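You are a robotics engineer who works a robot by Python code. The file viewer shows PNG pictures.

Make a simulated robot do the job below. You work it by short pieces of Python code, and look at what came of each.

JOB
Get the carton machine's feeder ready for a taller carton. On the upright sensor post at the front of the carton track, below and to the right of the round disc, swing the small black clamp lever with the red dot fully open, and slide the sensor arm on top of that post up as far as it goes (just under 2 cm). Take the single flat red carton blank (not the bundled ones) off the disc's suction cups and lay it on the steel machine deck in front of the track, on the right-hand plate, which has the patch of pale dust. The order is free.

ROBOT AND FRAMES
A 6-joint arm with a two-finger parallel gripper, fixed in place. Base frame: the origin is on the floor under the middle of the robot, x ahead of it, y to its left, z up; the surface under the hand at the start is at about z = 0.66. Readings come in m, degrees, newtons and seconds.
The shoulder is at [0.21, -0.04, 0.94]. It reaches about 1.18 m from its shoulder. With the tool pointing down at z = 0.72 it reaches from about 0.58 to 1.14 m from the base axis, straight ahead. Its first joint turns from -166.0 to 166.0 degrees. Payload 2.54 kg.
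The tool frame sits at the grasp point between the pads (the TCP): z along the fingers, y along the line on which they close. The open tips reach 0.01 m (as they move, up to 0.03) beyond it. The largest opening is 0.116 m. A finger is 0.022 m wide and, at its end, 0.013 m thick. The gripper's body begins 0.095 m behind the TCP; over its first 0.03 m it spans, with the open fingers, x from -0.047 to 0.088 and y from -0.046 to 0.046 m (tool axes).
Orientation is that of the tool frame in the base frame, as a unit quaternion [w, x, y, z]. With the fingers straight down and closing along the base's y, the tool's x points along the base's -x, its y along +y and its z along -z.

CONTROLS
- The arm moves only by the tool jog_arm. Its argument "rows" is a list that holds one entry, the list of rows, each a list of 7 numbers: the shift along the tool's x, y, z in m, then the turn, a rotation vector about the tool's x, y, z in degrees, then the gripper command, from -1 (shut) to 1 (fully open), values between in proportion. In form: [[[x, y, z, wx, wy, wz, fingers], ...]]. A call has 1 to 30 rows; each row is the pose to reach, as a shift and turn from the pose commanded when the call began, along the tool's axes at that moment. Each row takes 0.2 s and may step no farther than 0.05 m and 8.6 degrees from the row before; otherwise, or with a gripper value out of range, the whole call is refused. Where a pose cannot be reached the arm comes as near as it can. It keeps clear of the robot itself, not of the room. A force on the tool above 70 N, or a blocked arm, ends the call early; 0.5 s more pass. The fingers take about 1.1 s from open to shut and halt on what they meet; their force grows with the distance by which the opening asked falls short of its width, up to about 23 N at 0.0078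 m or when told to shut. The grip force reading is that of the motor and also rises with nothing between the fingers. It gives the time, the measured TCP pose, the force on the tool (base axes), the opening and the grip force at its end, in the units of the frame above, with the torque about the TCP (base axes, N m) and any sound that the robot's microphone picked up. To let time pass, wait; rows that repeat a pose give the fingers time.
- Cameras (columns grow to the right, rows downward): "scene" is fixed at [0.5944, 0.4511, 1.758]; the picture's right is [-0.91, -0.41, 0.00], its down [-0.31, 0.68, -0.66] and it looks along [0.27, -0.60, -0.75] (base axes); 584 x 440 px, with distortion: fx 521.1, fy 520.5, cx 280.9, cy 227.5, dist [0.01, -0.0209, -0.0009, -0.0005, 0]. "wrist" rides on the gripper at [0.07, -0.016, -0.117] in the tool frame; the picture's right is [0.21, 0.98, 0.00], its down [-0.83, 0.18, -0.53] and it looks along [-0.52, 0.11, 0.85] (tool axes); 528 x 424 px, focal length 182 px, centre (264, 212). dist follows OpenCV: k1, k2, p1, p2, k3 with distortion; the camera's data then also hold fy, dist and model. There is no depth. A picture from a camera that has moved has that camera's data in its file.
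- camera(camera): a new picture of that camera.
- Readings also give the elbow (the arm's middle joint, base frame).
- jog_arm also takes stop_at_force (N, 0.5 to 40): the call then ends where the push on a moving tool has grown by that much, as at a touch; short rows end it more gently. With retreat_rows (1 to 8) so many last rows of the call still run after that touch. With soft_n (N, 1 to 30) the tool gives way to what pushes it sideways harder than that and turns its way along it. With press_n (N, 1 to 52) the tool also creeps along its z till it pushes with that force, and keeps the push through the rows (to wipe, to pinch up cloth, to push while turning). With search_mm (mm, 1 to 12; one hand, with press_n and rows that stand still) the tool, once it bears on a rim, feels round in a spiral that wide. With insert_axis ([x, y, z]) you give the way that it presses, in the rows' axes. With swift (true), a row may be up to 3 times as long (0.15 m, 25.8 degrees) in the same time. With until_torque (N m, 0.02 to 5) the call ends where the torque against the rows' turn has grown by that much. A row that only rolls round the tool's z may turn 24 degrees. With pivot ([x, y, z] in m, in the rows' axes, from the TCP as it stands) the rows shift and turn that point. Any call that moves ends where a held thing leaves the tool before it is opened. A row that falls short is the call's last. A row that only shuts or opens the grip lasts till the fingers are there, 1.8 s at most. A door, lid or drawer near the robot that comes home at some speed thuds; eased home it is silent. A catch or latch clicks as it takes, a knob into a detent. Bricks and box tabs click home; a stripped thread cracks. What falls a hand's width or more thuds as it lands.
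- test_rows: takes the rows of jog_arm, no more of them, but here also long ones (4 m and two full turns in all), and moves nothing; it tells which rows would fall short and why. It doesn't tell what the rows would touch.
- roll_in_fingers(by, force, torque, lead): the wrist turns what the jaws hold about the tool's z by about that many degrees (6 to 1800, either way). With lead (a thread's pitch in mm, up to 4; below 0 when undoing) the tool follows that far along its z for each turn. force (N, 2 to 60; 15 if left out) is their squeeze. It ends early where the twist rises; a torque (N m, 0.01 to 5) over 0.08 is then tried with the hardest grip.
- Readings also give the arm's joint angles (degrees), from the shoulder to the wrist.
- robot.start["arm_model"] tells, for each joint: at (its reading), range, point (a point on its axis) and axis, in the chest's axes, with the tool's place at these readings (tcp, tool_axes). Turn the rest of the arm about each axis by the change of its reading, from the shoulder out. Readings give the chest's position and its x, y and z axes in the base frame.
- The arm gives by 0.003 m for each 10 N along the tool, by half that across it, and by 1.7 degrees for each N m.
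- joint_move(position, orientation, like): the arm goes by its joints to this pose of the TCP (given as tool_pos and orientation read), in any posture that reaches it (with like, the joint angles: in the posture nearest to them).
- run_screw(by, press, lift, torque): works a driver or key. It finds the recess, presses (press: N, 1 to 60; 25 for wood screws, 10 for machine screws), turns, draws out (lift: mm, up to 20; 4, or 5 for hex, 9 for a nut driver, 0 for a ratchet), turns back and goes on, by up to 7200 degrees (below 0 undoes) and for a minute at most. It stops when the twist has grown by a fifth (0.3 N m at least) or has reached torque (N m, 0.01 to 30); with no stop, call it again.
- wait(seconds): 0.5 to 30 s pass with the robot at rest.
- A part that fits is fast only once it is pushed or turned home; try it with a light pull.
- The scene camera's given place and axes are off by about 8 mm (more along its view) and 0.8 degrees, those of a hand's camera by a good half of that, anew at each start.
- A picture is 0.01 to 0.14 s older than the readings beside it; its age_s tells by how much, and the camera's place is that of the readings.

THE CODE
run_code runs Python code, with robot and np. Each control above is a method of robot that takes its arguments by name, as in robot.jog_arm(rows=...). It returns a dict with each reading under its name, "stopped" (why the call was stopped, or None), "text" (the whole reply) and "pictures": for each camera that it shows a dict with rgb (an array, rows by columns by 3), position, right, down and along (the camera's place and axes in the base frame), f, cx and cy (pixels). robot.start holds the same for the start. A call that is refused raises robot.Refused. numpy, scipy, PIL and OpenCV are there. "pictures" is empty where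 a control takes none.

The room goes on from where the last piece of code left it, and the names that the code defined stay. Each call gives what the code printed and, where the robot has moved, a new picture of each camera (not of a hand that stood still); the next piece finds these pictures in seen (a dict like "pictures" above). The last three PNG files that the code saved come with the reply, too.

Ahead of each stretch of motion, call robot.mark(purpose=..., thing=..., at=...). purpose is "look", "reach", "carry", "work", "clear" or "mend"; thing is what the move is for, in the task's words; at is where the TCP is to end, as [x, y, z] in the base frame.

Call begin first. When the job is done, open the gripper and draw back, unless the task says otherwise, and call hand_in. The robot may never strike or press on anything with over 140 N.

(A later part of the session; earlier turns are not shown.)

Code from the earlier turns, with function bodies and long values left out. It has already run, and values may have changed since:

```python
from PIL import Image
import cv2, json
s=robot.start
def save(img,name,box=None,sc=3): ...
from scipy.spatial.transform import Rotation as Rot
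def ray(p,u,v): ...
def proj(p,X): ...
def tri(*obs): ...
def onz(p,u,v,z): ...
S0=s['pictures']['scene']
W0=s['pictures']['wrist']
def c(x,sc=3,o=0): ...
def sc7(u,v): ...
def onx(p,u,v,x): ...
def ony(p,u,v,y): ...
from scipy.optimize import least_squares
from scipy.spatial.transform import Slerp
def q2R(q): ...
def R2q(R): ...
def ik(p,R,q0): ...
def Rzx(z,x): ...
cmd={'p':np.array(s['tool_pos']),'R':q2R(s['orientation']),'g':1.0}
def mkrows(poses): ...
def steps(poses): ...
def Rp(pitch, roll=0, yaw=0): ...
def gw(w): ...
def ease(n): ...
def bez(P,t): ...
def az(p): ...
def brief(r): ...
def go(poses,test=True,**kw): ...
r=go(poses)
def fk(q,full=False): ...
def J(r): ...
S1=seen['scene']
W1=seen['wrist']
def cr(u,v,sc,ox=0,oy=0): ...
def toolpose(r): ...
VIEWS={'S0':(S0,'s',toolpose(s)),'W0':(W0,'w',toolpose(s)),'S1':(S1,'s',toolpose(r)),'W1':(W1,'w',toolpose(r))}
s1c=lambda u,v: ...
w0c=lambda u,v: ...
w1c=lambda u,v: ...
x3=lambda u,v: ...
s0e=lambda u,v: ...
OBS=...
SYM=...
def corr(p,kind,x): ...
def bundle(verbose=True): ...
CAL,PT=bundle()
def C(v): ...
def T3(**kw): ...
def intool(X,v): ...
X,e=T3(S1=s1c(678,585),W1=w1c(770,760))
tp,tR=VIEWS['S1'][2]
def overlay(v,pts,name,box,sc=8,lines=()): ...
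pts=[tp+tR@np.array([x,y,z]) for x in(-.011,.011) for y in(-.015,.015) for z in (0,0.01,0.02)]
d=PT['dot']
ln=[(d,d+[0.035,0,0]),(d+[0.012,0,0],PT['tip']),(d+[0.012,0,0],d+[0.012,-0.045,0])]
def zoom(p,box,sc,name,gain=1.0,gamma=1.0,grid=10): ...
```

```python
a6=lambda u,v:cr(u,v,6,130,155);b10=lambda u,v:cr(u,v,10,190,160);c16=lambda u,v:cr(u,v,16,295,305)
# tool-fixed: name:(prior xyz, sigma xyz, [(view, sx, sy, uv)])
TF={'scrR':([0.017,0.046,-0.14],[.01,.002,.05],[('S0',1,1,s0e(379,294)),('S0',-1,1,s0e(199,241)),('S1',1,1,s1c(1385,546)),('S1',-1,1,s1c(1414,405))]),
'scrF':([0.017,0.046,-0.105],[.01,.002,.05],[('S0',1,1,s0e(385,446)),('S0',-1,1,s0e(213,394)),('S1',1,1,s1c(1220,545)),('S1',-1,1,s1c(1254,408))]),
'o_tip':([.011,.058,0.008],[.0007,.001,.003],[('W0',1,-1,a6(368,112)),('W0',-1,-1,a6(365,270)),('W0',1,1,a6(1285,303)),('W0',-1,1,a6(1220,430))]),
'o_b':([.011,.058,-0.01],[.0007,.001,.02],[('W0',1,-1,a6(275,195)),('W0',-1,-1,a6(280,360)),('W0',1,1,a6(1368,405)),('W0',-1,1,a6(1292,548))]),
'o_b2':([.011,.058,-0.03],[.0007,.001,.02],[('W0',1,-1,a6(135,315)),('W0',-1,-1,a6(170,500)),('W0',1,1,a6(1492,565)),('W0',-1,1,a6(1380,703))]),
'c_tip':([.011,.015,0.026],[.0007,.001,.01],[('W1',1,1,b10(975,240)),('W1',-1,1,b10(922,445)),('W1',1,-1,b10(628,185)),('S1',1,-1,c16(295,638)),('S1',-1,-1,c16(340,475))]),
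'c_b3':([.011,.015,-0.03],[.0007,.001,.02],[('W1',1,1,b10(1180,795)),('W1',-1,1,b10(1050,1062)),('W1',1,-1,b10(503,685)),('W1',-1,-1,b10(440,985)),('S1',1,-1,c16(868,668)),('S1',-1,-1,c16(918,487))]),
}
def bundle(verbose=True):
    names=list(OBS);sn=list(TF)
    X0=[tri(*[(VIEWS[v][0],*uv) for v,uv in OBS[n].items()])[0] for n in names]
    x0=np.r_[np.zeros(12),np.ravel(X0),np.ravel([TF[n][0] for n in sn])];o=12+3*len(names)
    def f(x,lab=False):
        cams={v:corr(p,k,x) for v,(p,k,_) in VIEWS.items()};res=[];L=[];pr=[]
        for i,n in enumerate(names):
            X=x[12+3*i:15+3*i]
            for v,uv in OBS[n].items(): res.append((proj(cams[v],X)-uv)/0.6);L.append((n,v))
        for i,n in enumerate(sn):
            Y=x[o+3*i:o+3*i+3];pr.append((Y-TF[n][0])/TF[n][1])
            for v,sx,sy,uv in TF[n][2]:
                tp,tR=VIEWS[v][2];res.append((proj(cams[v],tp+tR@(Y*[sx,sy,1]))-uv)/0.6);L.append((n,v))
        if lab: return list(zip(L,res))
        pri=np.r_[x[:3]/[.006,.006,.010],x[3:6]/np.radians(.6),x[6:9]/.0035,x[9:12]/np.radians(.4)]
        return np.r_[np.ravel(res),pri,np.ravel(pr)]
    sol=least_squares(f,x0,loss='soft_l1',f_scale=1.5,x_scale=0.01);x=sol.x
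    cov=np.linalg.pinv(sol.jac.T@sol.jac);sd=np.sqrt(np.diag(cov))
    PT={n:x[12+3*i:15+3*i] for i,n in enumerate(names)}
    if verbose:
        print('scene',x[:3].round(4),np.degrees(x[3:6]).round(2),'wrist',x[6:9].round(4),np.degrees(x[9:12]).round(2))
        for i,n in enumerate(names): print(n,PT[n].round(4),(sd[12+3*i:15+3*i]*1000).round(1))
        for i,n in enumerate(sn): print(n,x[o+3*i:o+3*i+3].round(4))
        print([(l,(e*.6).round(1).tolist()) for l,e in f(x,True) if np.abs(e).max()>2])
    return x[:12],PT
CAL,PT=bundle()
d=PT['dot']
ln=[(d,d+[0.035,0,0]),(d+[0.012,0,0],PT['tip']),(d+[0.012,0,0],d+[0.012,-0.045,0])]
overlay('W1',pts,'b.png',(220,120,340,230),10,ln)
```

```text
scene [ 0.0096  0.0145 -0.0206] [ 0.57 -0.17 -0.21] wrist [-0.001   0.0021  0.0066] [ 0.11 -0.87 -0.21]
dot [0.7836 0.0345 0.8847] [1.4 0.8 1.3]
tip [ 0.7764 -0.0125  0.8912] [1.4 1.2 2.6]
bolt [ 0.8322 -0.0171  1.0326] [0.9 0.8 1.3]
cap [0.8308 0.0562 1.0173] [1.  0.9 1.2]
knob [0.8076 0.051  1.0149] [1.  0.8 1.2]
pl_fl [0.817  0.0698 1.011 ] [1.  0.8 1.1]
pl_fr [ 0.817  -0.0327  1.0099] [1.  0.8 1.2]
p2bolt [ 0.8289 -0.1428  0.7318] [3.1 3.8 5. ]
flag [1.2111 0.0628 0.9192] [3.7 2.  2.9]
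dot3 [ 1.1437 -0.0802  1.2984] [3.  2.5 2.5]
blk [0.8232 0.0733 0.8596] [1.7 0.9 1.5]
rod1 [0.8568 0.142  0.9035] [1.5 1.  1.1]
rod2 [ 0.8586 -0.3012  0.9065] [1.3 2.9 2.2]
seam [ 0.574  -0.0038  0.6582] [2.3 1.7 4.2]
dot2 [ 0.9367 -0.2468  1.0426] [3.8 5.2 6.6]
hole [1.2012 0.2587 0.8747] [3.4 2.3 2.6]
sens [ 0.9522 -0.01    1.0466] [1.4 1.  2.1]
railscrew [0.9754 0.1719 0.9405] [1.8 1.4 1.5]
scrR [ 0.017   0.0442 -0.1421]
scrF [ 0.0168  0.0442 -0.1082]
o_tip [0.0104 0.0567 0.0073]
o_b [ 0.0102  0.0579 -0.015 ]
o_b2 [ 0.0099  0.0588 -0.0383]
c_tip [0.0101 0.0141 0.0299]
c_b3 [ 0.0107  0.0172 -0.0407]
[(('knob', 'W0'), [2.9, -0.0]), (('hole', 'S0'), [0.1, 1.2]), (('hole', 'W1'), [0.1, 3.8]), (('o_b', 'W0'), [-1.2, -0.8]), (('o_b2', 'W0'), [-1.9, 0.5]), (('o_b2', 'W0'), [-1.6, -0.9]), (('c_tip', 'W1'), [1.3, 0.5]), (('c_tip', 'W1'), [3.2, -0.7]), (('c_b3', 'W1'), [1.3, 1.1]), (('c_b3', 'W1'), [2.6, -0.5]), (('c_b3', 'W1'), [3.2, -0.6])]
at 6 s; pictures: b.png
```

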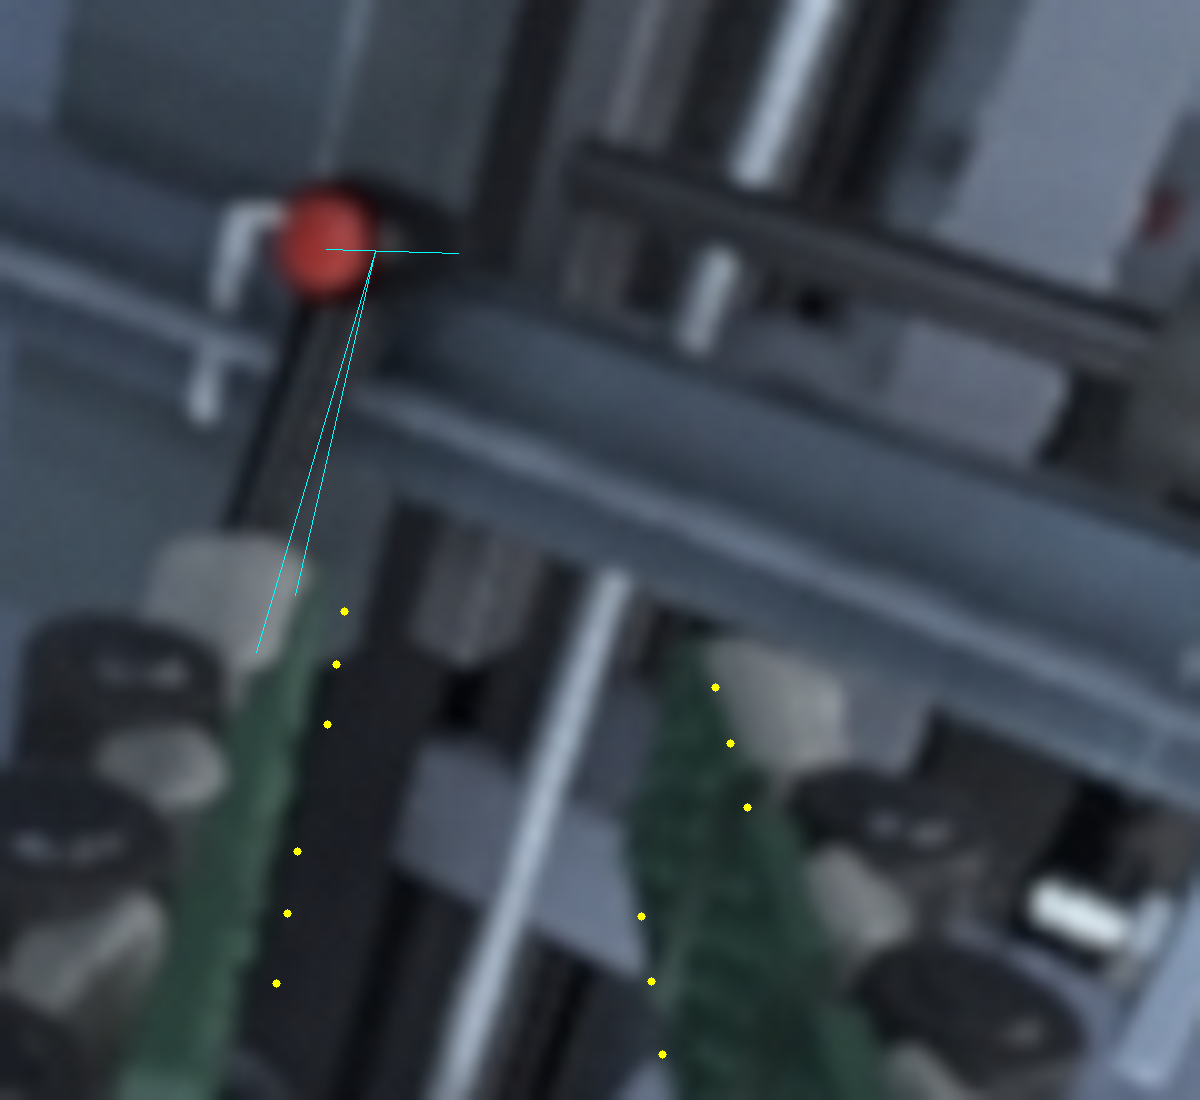

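```python
HUB=np.array([0.7836,0.0345,0.885]);RG=0.032;XG=0.782
def lever_pose(th,pitch=22,r=None,tang=0.0,back=0.0,xg=None):
    r=r or RG;t=np.radians(th);rad=np.array([0,-np.cos(t),np.sin(t)]);tg=np.array([0,np.sin(t),np.cos(t)])
    G=np.array([xg or XG,HUB[1],HUB[2]])+r*rad+tang*tg
    z=Rp(pitch,0,az(G))[:,2];h=rad+[-0.36,0,0]
    R=Rzx(z,-h)
    return G-(0.020+back)*z,R
def interp(p0,R0,p1,R1,ts,g0,g1,via=None):
    sl=Slerp([0,1],Rot.from_matrix([R0,R1]))
    return [(bez([p0]+(via or [])+[p1],t),sl(min(t,1)).as_matrix(),g0+(g1-g0)*t) for t in ts]
for th in (-60,0,45,90,135,180):
    p,R=lever_pose(th);q,e=ik(p,R,np.array([0,5,150,0,22,90.-th]));print(th,p.round(3),q.round(0),robot.test_rows(rows=[mkrows([(p,R,0)])])['text'][:100])
p1,R1=lever_pose(3)
poses=interp(cmd['p'],cmd['R'],p1,R1,ease(10),cmd['g'],gw(0.026),via=[p1-0.05*R1[:,2]])
print(steps(poses))
robot.mark(purpose='reach',thing='black clamp lever with the red dot',at=p1.tolist())
r=go(poses)
S2=robot.camera(camera='scene')['pictures']['scene'];W2=robot.camera(camera='wrist')['pictures']['wrist']
VIEWS['S2']=(S2,'s',toolpose(r));VIEWS['W2']=(W2,'w',toolpose(r))
zoom(W2,(190,110,370,270),8,'b.png',1.3,0.7)
zoom(S2,(240,290,350,380),12,'c.png',1.1,0.8)
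```

```text
-60 [0.764 0.017 0.865] [ -6.  23. 173.  -0.  22. 154.] would fall short: row 1 (row 1: joint 3 at its end (1 is at the shoulder); short by 0.022 m and 12.0
0 [0.764 0.001 0.892] [ -4.  16. 165.  -0.  22. 100.] every row is in reach
45 [0.764 0.01  0.915] [ -5.  11. 159.  -0.  22.  53.] every row is in reach
90 [0.764 0.032 0.924] [ -7.   9. 157.  -0.  22.  -3.] every row is in reach
135 [0.764 0.054 0.915] [-10.  12. 159.  -0.  22. -53.] every row is in reach
180 [0.764 0.063 0.892] [-11.  17. 165.  -0.  22. -93.] would fall short: row 1 (row 1: joint 6 at its end (1 is at the shoulder); short by 0.049 m and 81.0
[0.016 1.662]
{'stopped': None, 'time_s': 8.6, 'tool_pos': [0.7642, 0.0035, 0.8943], 'orientation': [0.356, 0.599, 0.573, 0.431], 'ft_force': [0.0, 0.3, 0.1], 'wrist_torque': [-0.04, -0.02, -0.02], 'gripper_width': 0.0259, 'finger_force': 0.0, 'joint angles': [-4.6, 15.8, 0.0, 164.4, -1.1, 22.0, 97.9], 'elbow': [0.3313, -0.0298, 1.3672], "joints allow a turn about the tool's z of": [70.0, -270.0]}
at 9 s; pictures: scene, wrist, b.png, c.png
```

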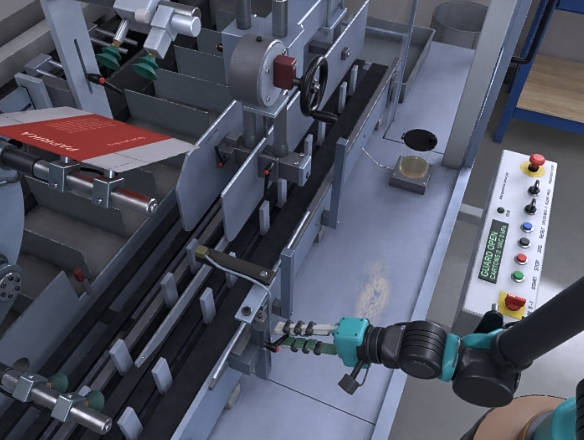

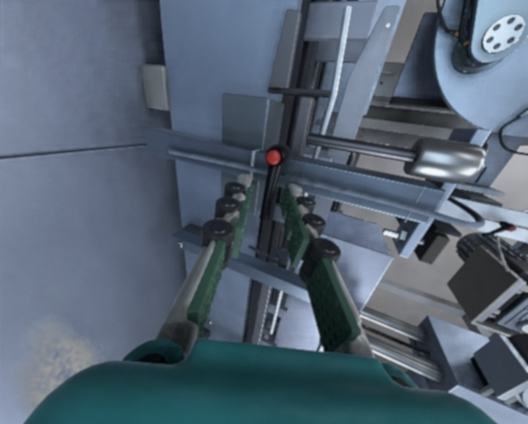

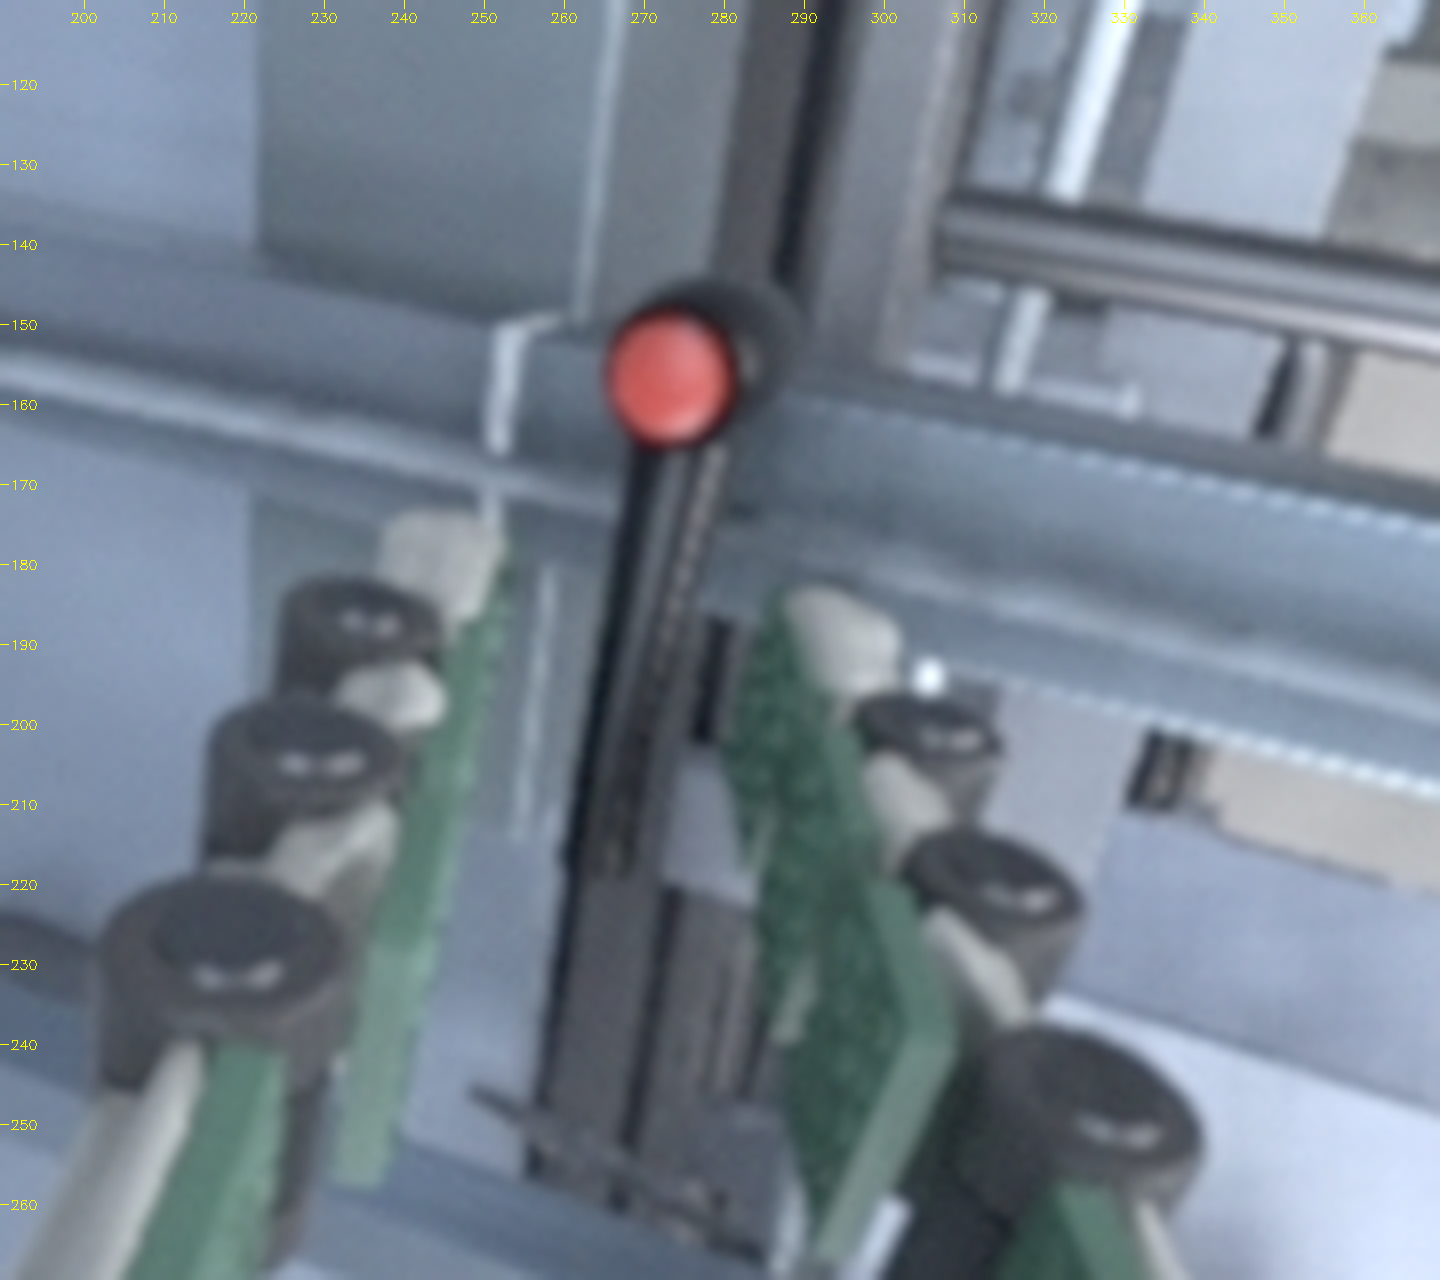

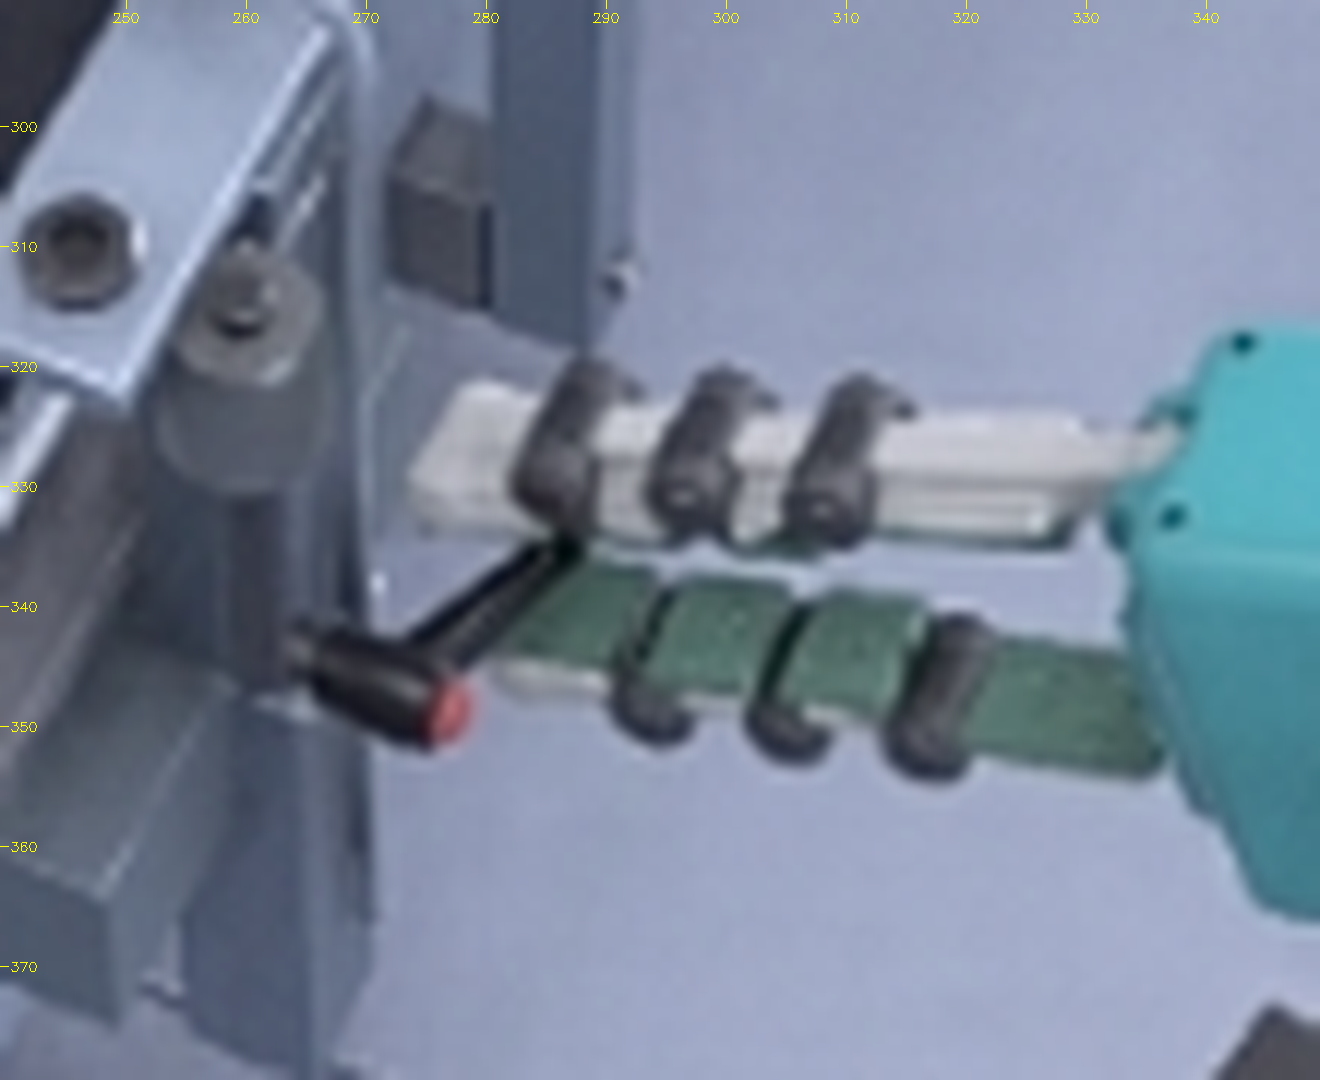

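```python
def reddot(p,uv,rad=14):
    a=p['rgb'].astype(float);m=(a[...,0]-np.maximum(a[...,1],a[...,2]))
    yy,xx=np.mgrid[:a.shape[0],:a.shape[1]];w=np.clip(m/ m[(xx-uv[0])**2+(yy-uv[1])**2<rad**2].max()*2-0.5,0,1)*((xx-uv[0])**2+(yy-uv[1])**2<rad**2)
    return (float((w*xx).sum()/w.sum()),float((w*yy).sum()/w.sum()))
OBS['dot']['W2']=reddot(W2,(273,157));print(OBS['dot'],reddot(W1,(252,144)))
OBS['tip']['W2']=(264.5,218.5)
TF['scrF'][2].extend([('S2',1,1,cr(1172,516,12,240,290)),('S2',-1,1,cr(1243,342,12,240,290))])
OBS.pop('hole');OBS['knob'].pop('W0')
zoom(W2,(130,0,528,300),4,'b.png',1.1,0.8,grid=20)
CAL,PT=bundle()
```

```text
{'S1': (277.1875, 348.5625), 'W0': (323.5625, 110.8125), 'W1': (252.0625, 144.0625), 'W2': (273.1444587891554, 157.0784806686145)} (252.19081272084807, 144.01092194025054)
scene [ 0.0078  0.0141 -0.021 ] [ 0.54 -0.05 -0.2 ] wrist [-0.0008  0.0025  0.0065] [ 0.24 -0.91 -0.22]
dot [0.7829 0.0345 0.8861] [1.4 0.6 0.8]
tip [ 0.7756 -0.0137  0.8892] [1.4 0.8 0.8]
bolt [ 0.832  -0.0171  1.0325] [0.9 0.7 1.2]
cap [0.8306 0.0562 1.0173] [1.  0.9 1.1]
knob [0.8061 0.0516 1.015 ] [1.3 0.7 1.1]
pl_fl [0.8168 0.0698 1.011 ] [1.  0.7 1.1]
pl_fr [ 0.8168 -0.0326  1.0098] [1.  0.7 1.2]
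p2bolt [ 0.8278 -0.1419  0.7328] [2.9 3.4 4.5]
flag [1.2103 0.0628 0.919 ] [3.4 1.8 2.9]
dot3 [ 1.1438 -0.0804  1.298 ] [2.6 2.2 2.3]
blk [0.8227 0.0735 0.8598] [1.7 0.9 1.4]
rod1 [0.8564 0.1423 0.9036] [1.5 1.  1.1]
rod2 [ 0.8581 -0.3015  0.9065] [1.2 2.6 2. ]
seam [ 0.5728 -0.0039  0.658 ] [2.3 1.6 3.9]
dot2 [ 0.9358 -0.2464  1.0433] [3.8 5.1 6.6]
sens [ 0.952  -0.0102  1.0466] [1.4 1.  2. ]
railscrew [0.9749 0.1722 0.9406] [1.7 1.3 1.4]
scrR [ 0.017   0.0442 -0.1424]
scrF [ 0.0169  0.0448 -0.1088]
o_tip [0.0104 0.0567 0.0071]
o_b [ 0.0102  0.0579 -0.0152]
o_b2 [ 0.0099  0.0587 -0.0386]
c_tip [0.0101 0.0141 0.0296]
c_b3 [ 0.0107  0.0172 -0.041 ]
[(('o_b2', 'W0'), [-2.0, 0.4]), (('o_b2', 'W0'), [-1.6, -0.9]), (('c_tip', 'W1'), [1.3, 0.6]), (('c_tip', 'W1'), [3.2, -0.7]), (('c_b3', 'W1'), [1.3, 1.2]), (('c_b3', 'W1'), [2.4, -0.5]), (('c_b3', 'W1'), [3.1, -0.6])]
at 9 s; pictures: b.png
```

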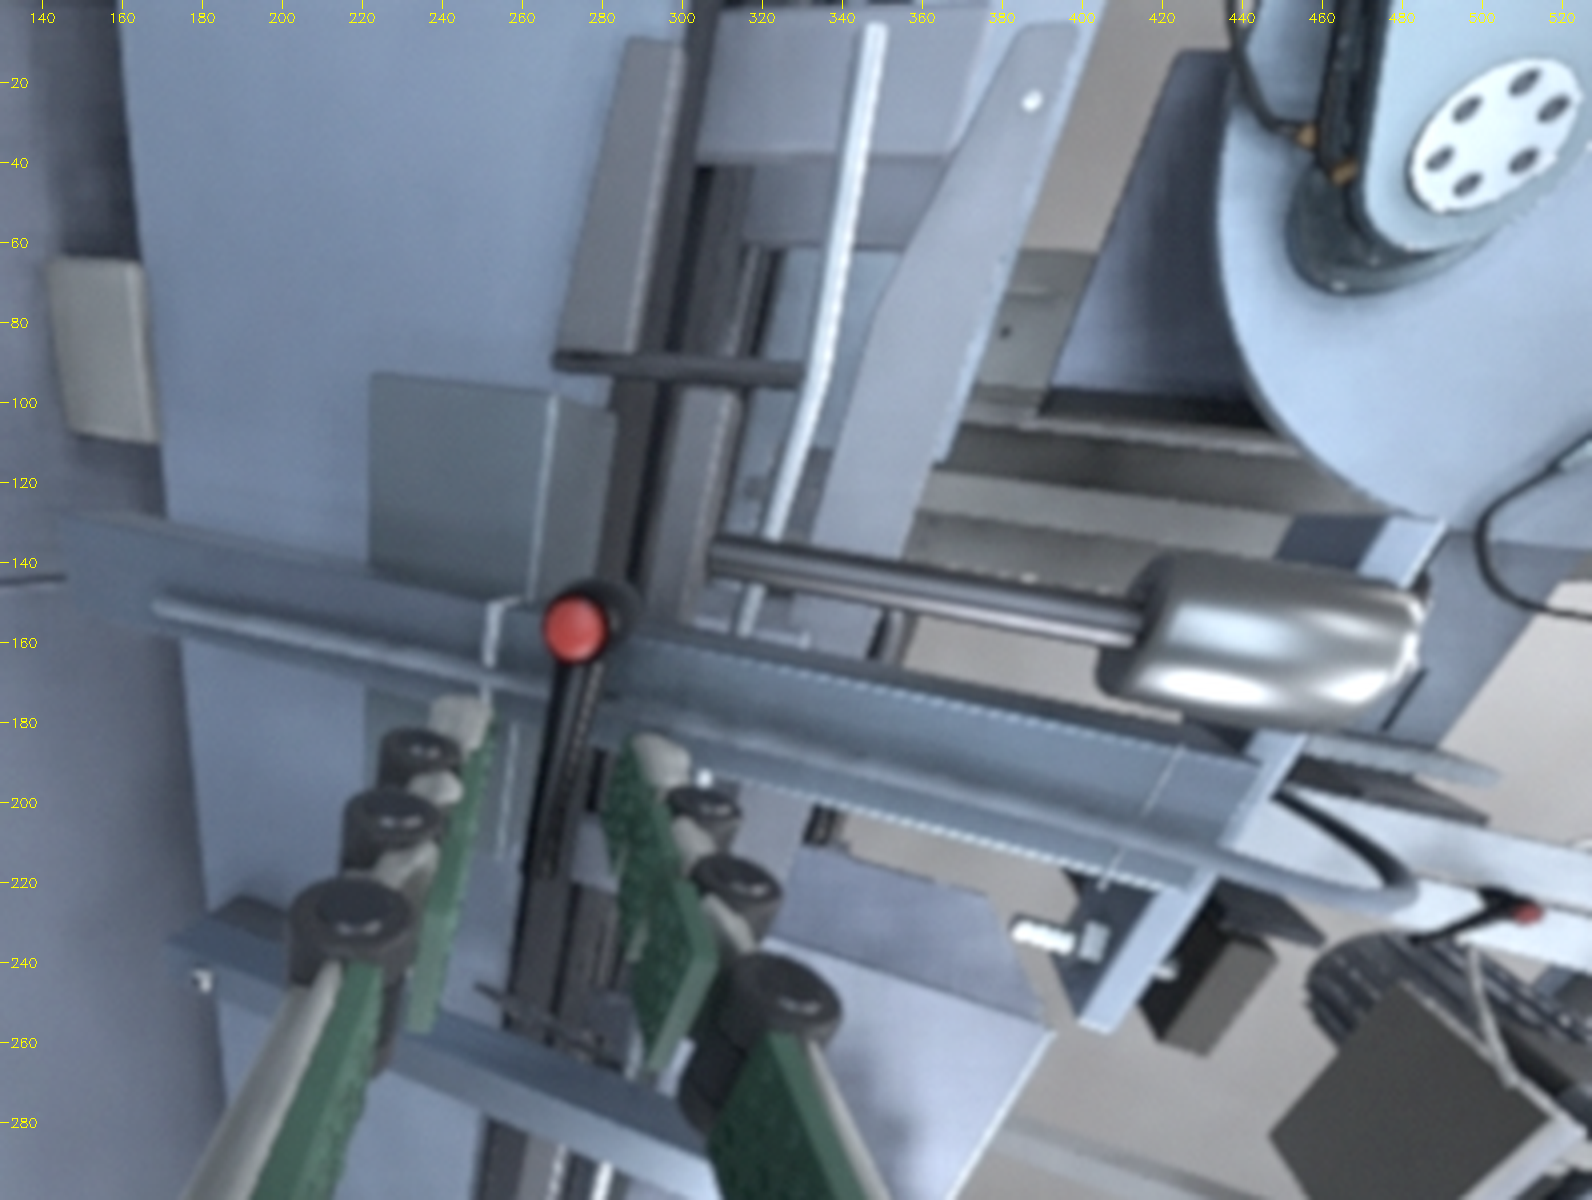

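```python
HUB=np.array([0.783,0.0345,0.886]);RG=0.033
ths=[4,6,9]+list(np.arange(13,112,4.0))
poses=[(*lever_pose(t),gw(0.016)) for t in ths]
print(len(poses),steps(poses))
robot.mark(purpose='work',thing='black clamp lever with the red dot',at=lever_pose(90)[0].tolist())
r=go(poses,stop_at_force=10)
def lever_state(r):
    tp,tR=toolpose(r);G=tp+0.02*tR[:,2];d=G-HUB
    return np.degrees(np.arctan2(d[2],-d[1])).round(1),np.hypot(d[1],d[2]).round(4),G.round(4)
print(lever_state(r))
def snap(n,r):
    S=robot.camera(camera='scene')['pictures']['scene'];W=robot.camera(camera='wrist')['pictures']['wrist']
    VIEWS['S%d'%n]=(S,'s',toolpose(r));VIEWS['W%d'%n]=(W,'w',toolpose(r));return S,W
S3,W3=snap(3,r)
zoom(W3,(190,110,370,270),8,'b.png',1.3,0.7)
zoom(S3,(240,290,350,380),12,'c.png',1.1,0.8)
```

```text
28 [2.000e-03 5.307e+00]
{'stopped': "stopped in row 5: the force on the tool changed by as much as was asked; the commanded pose now lies on the row's line, as far along as the tool got", 'time_s': 10.2, 'tool_pos': [0.7628, 0.0015, 0.8984], 'orientation': [0.381, 0.562, 0.611, 0.406], 'ft_force': [-1.1, 1.6, -3.4], 'wrist_torque': [0.02, 0.02, 0.0], 'gripper_width': 0.0172, 'finger_force': 1.3, 'joint angles': [-4.3, 14.7, 0.0, 163.2, -0.1, 22.3, 89.5], 'elbow': [0.3225, -0.0333, 1.3719], "joints allow a turn about the tool's z of": [80.0, -260.0], 'stopped in row 5': "the force on the tool changed by as much as was asked; the commanded pose now lies on the row's line, as far along as the tool got"}
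(np.float64(8.6), np.float64(0.032), array([0.7813, 0.0029, 0.8908]))
at 10 s; pictures: scene, wrist, b.png, c.png
```

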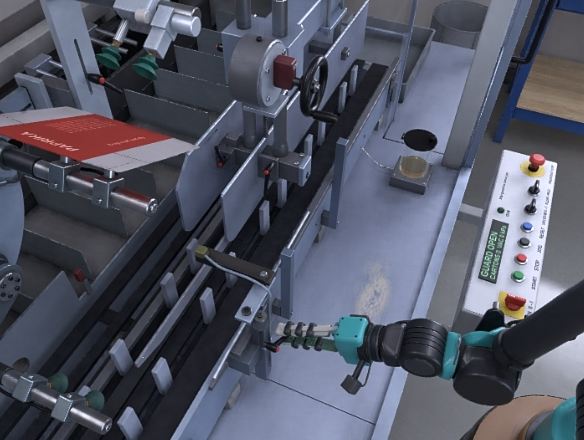

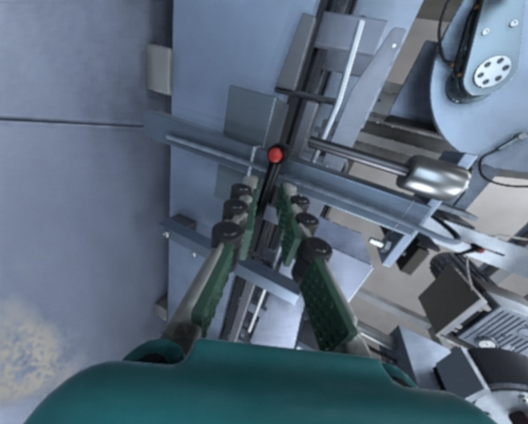

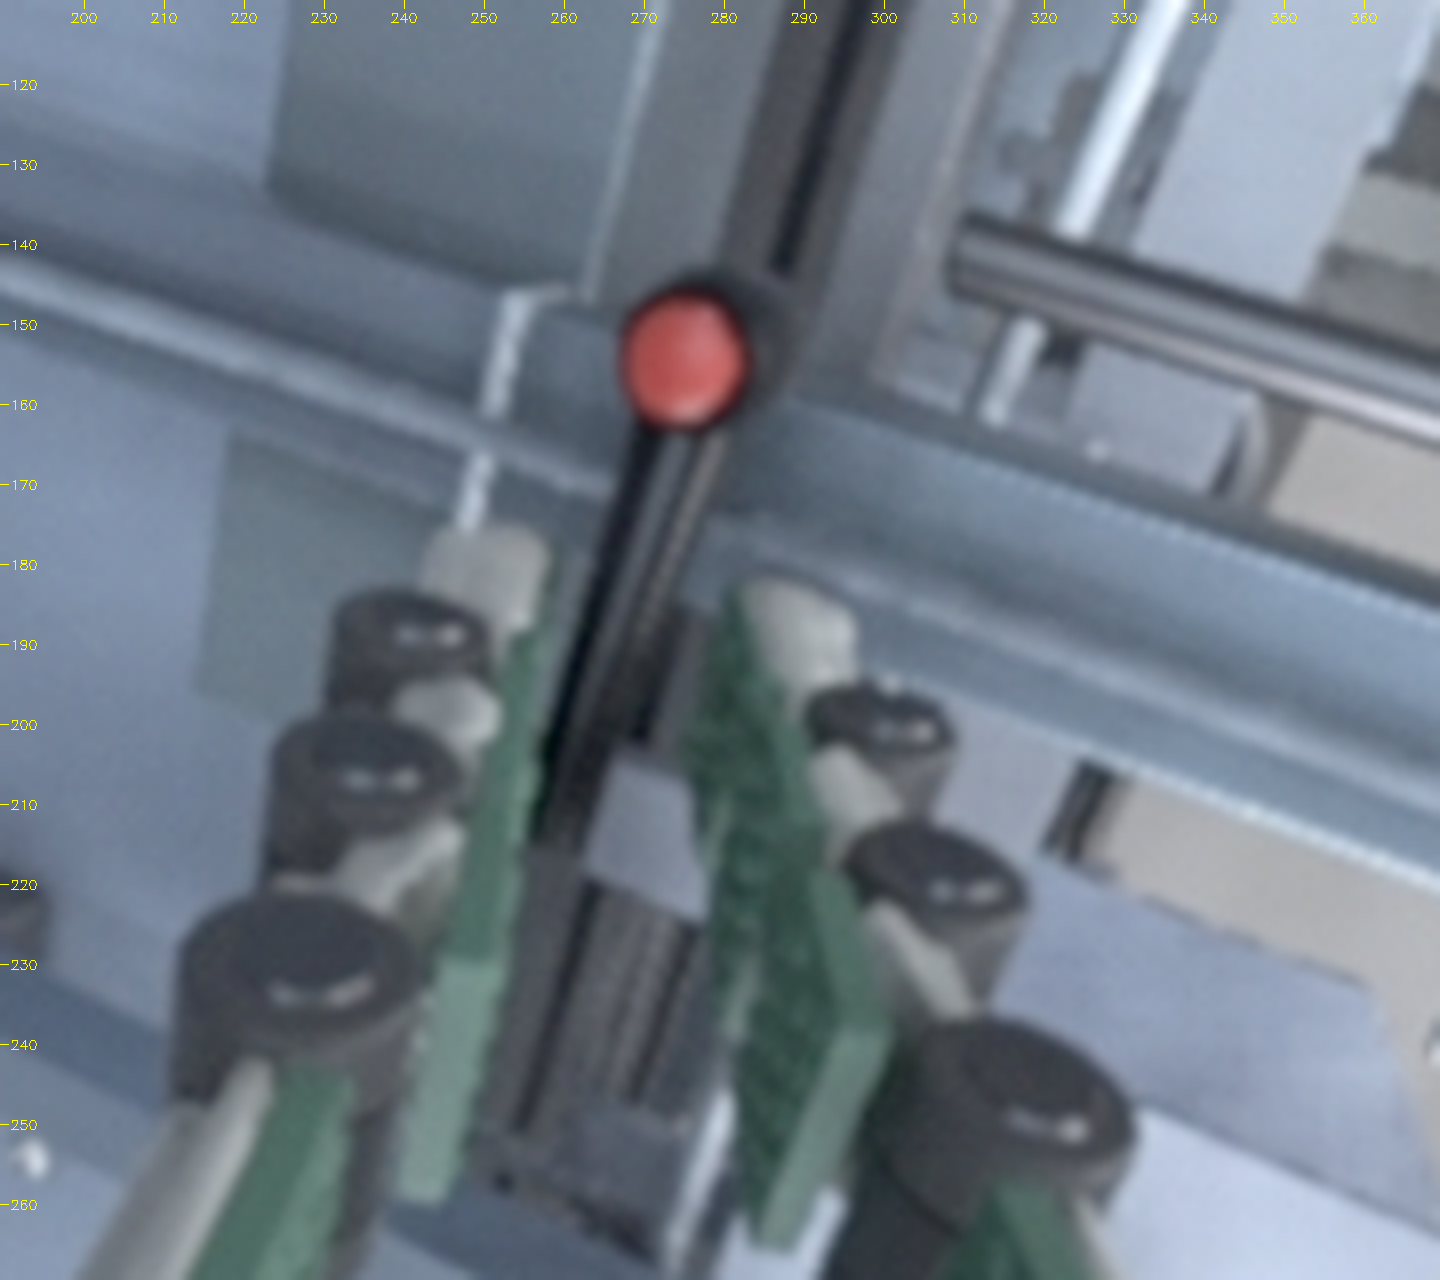

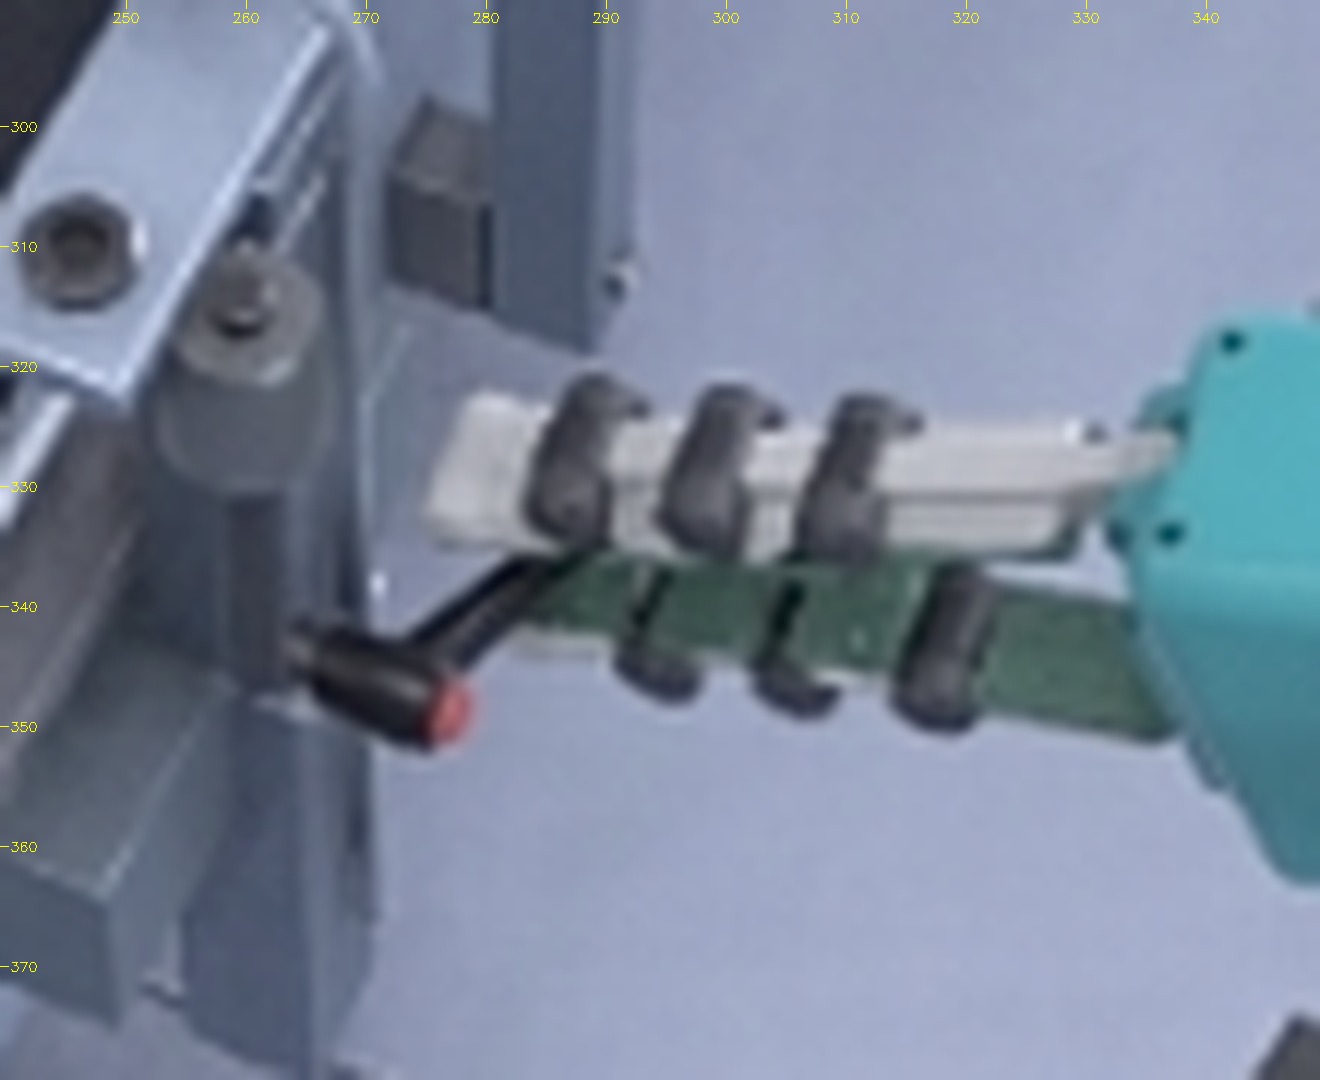

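```python
def lever_angle(v,uv):
    X=onx(C(v),*uv,0.7756);d=X-HUB;return np.degrees(np.arctan2(d[2],-d[1])).round(1),np.hypot(d[1],d[2]).round(4)
print(lever_angle('W2',(264.5,218.5)),lever_angle('W3',(258.3,215.3)),proj(C('W3'),PT['tip']),proj(C('W3'),PT['dot']),reddot(W3,(275,154)))
a=np.abs(S3['rgb'].astype(int)-S1['rgb'].astype(int)).sum(2)
A_=[np.array(Image.fromarray(p['rgb']).crop((262,325,298,357)).resize((576,512),Image.LANCZOS)) for p in (S1,S2,S3)]
Image.fromarray(np.hstack(A_)).save('a.png')
print(r['text'])
for th,pi in ((0,22),(-20,26),(-45,30),(-70,32),(-90,34)):
    p,R=lever_pose(th,pi);q,e=ik(p,R,np.array([0,5,150,0,22,90.-th]));print(th,p.round(3),q.round(0))
```

```text
(np.float64(3.7), np.float64(0.0485)) (np.float64(4.6), np.float64(0.0486)) [257.62013934 214.74314658] [272.77384883 155.1325349 ] (274.99220871207655, 154.77019635619567)
time_s: 10.2
tool_pos: [0.7628, 0.0015, 0.8984]
orientation: [0.381, 0.562, 0.611, 0.406]
ft_force: [-1.1, 1.6, -3.4]
wrist_torque: [0.02, 0.02, 0.0]
gripper_width: 0.0172
finger_force: 1.3
joint angles: [-4.3, 14.7, 0.0, 163.2, -0.1, 22.3, 89.5]
elbow: [0.3225, -0.0333, 1.3719]
joints allow a turn about the tool's z of: [80.0, -260.0]
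chest position: [0.2121, -0.0001, 0.9392]
chest axes: [[1.0, 0.0, -0.0008], [0.0, 1.0, 0.0001], [0.0008, -0.0001, 1.0]]
stopped in row 5: the force on the tool changed by as much as was asked; the commanded pose now lies on the row's line, as far along as the tool got
0 [0.764 0.    0.893] [ -4.  16. 165.  -0.  22.  99.]
-20 [0.764 0.002 0.883] [ -4.  15. 163.  -0.  26. 119.]
-45 [0.765 0.01  0.873] [ -5.  15. 161.  -0.  30. 141.]
-70 [0.765 0.021 0.866] [ -6.  15. 161.  -0.  32. 163.]
-90 [0.766 0.032 0.864] [ -7.  15. 159.  -0.  34. 183.]
at 10 s; pictures: a.png
```

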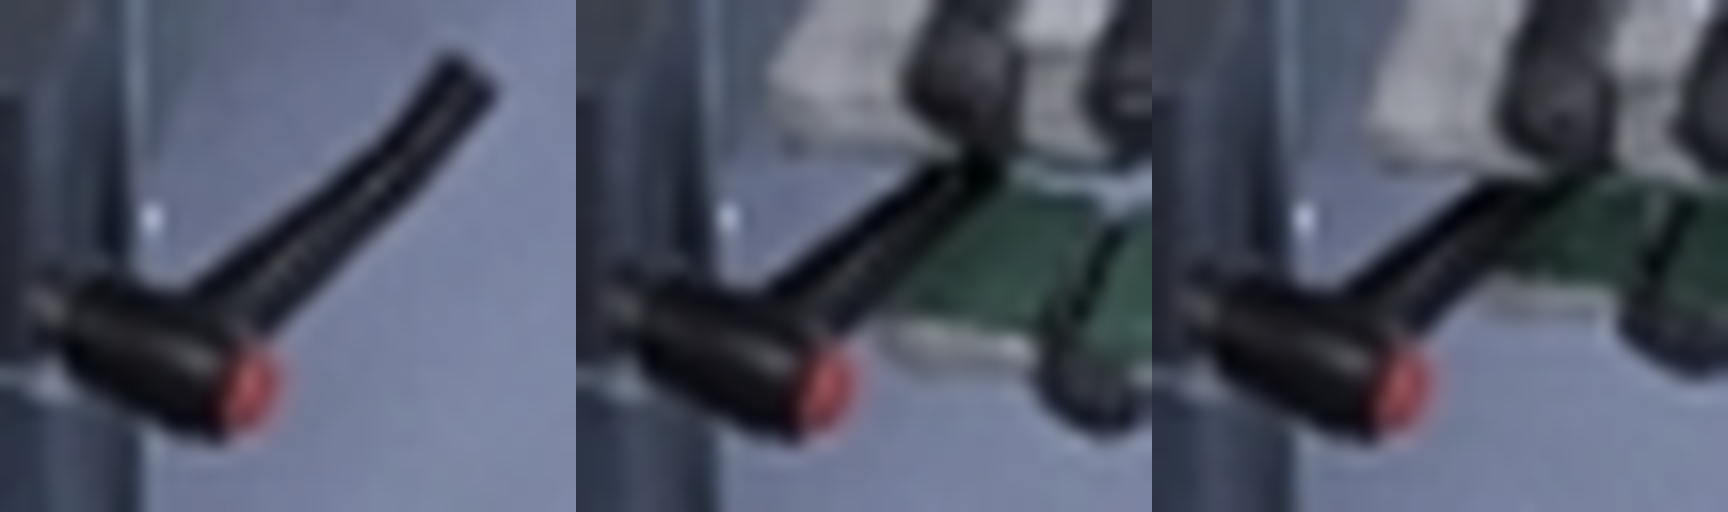

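```python
def lever_pose2(th):
    pitch=np.interp(-th,[-10,0,20,45,90,120],[22,23,27,31,35,35])
    p,R=lever_pose(th,pitch);G=p+0.02*R[:,2]
    lag=np.interp(-th,[0,50,95],[0,2,19])
    R=R@Rot.from_euler('z',-lag,degrees=True).as_matrix()
    return G-0.02*R[:,2],R
ths=[6,2]+list(np.arange(-2,-95,-4.0))
poses=[(*lever_pose2(t),gw(0.016)) for t in ths]
print(len(poses),steps(poses),ik(*poses[-1][:2],np.array([0,5,150,0,22,160.]))[0].round(0))
robot.mark(purpose='work',thing='black clamp lever with the red dot',at=poses[-1][0].tolist())
r=go(poses,stop_at_force=10)
print(lever_state(r))
S4,W4=snap(4,r)
zoom(W4,(190,110,370,270),8,'b.png',1.3,0.7)
zoom(S4,(240,290,350,380),12,'c.png',1.1,0.8)
```

```text
26 [2.000e-03 4.602e+00] [ -8.  14. 158.  -0.  35. 168.]
{'stopped': "stopped in row 6: the force on the tool changed by as much as was asked; the commanded pose now lies on the row's line, as far along as the tool got", 'time_s': 11.9, 'tool_pos': [0.7647, 0.001, 0.8927], 'orientation': [0.306, 0.66, 0.52, 0.448], 'ft_force': [0.5, -1.6, 3.2], 'wrist_torque': [-0.01, -0.05, 0.0], 'gripper_width': 0.0172, 'finger_force': 1.8, 'joint angles': [-4.3, 14.8, 0.0, 162.6, -0.9, 24.1, 108.3], 'elbow': [0.321, -0.0302, 1.37], "joints allow a turn about the tool's z of": [60.0, -280.0], 'stopped in row 6': "the force on the tool changed by as much as was asked; the commanded pose now lies on the row's line, as far along as the tool got"}
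(np.float64(-2.7), np.float64(0.0323), array([0.7829, 0.0022, 0.8845]))
at 12 s; pictures: scene, wrist, b.png, c.png
```

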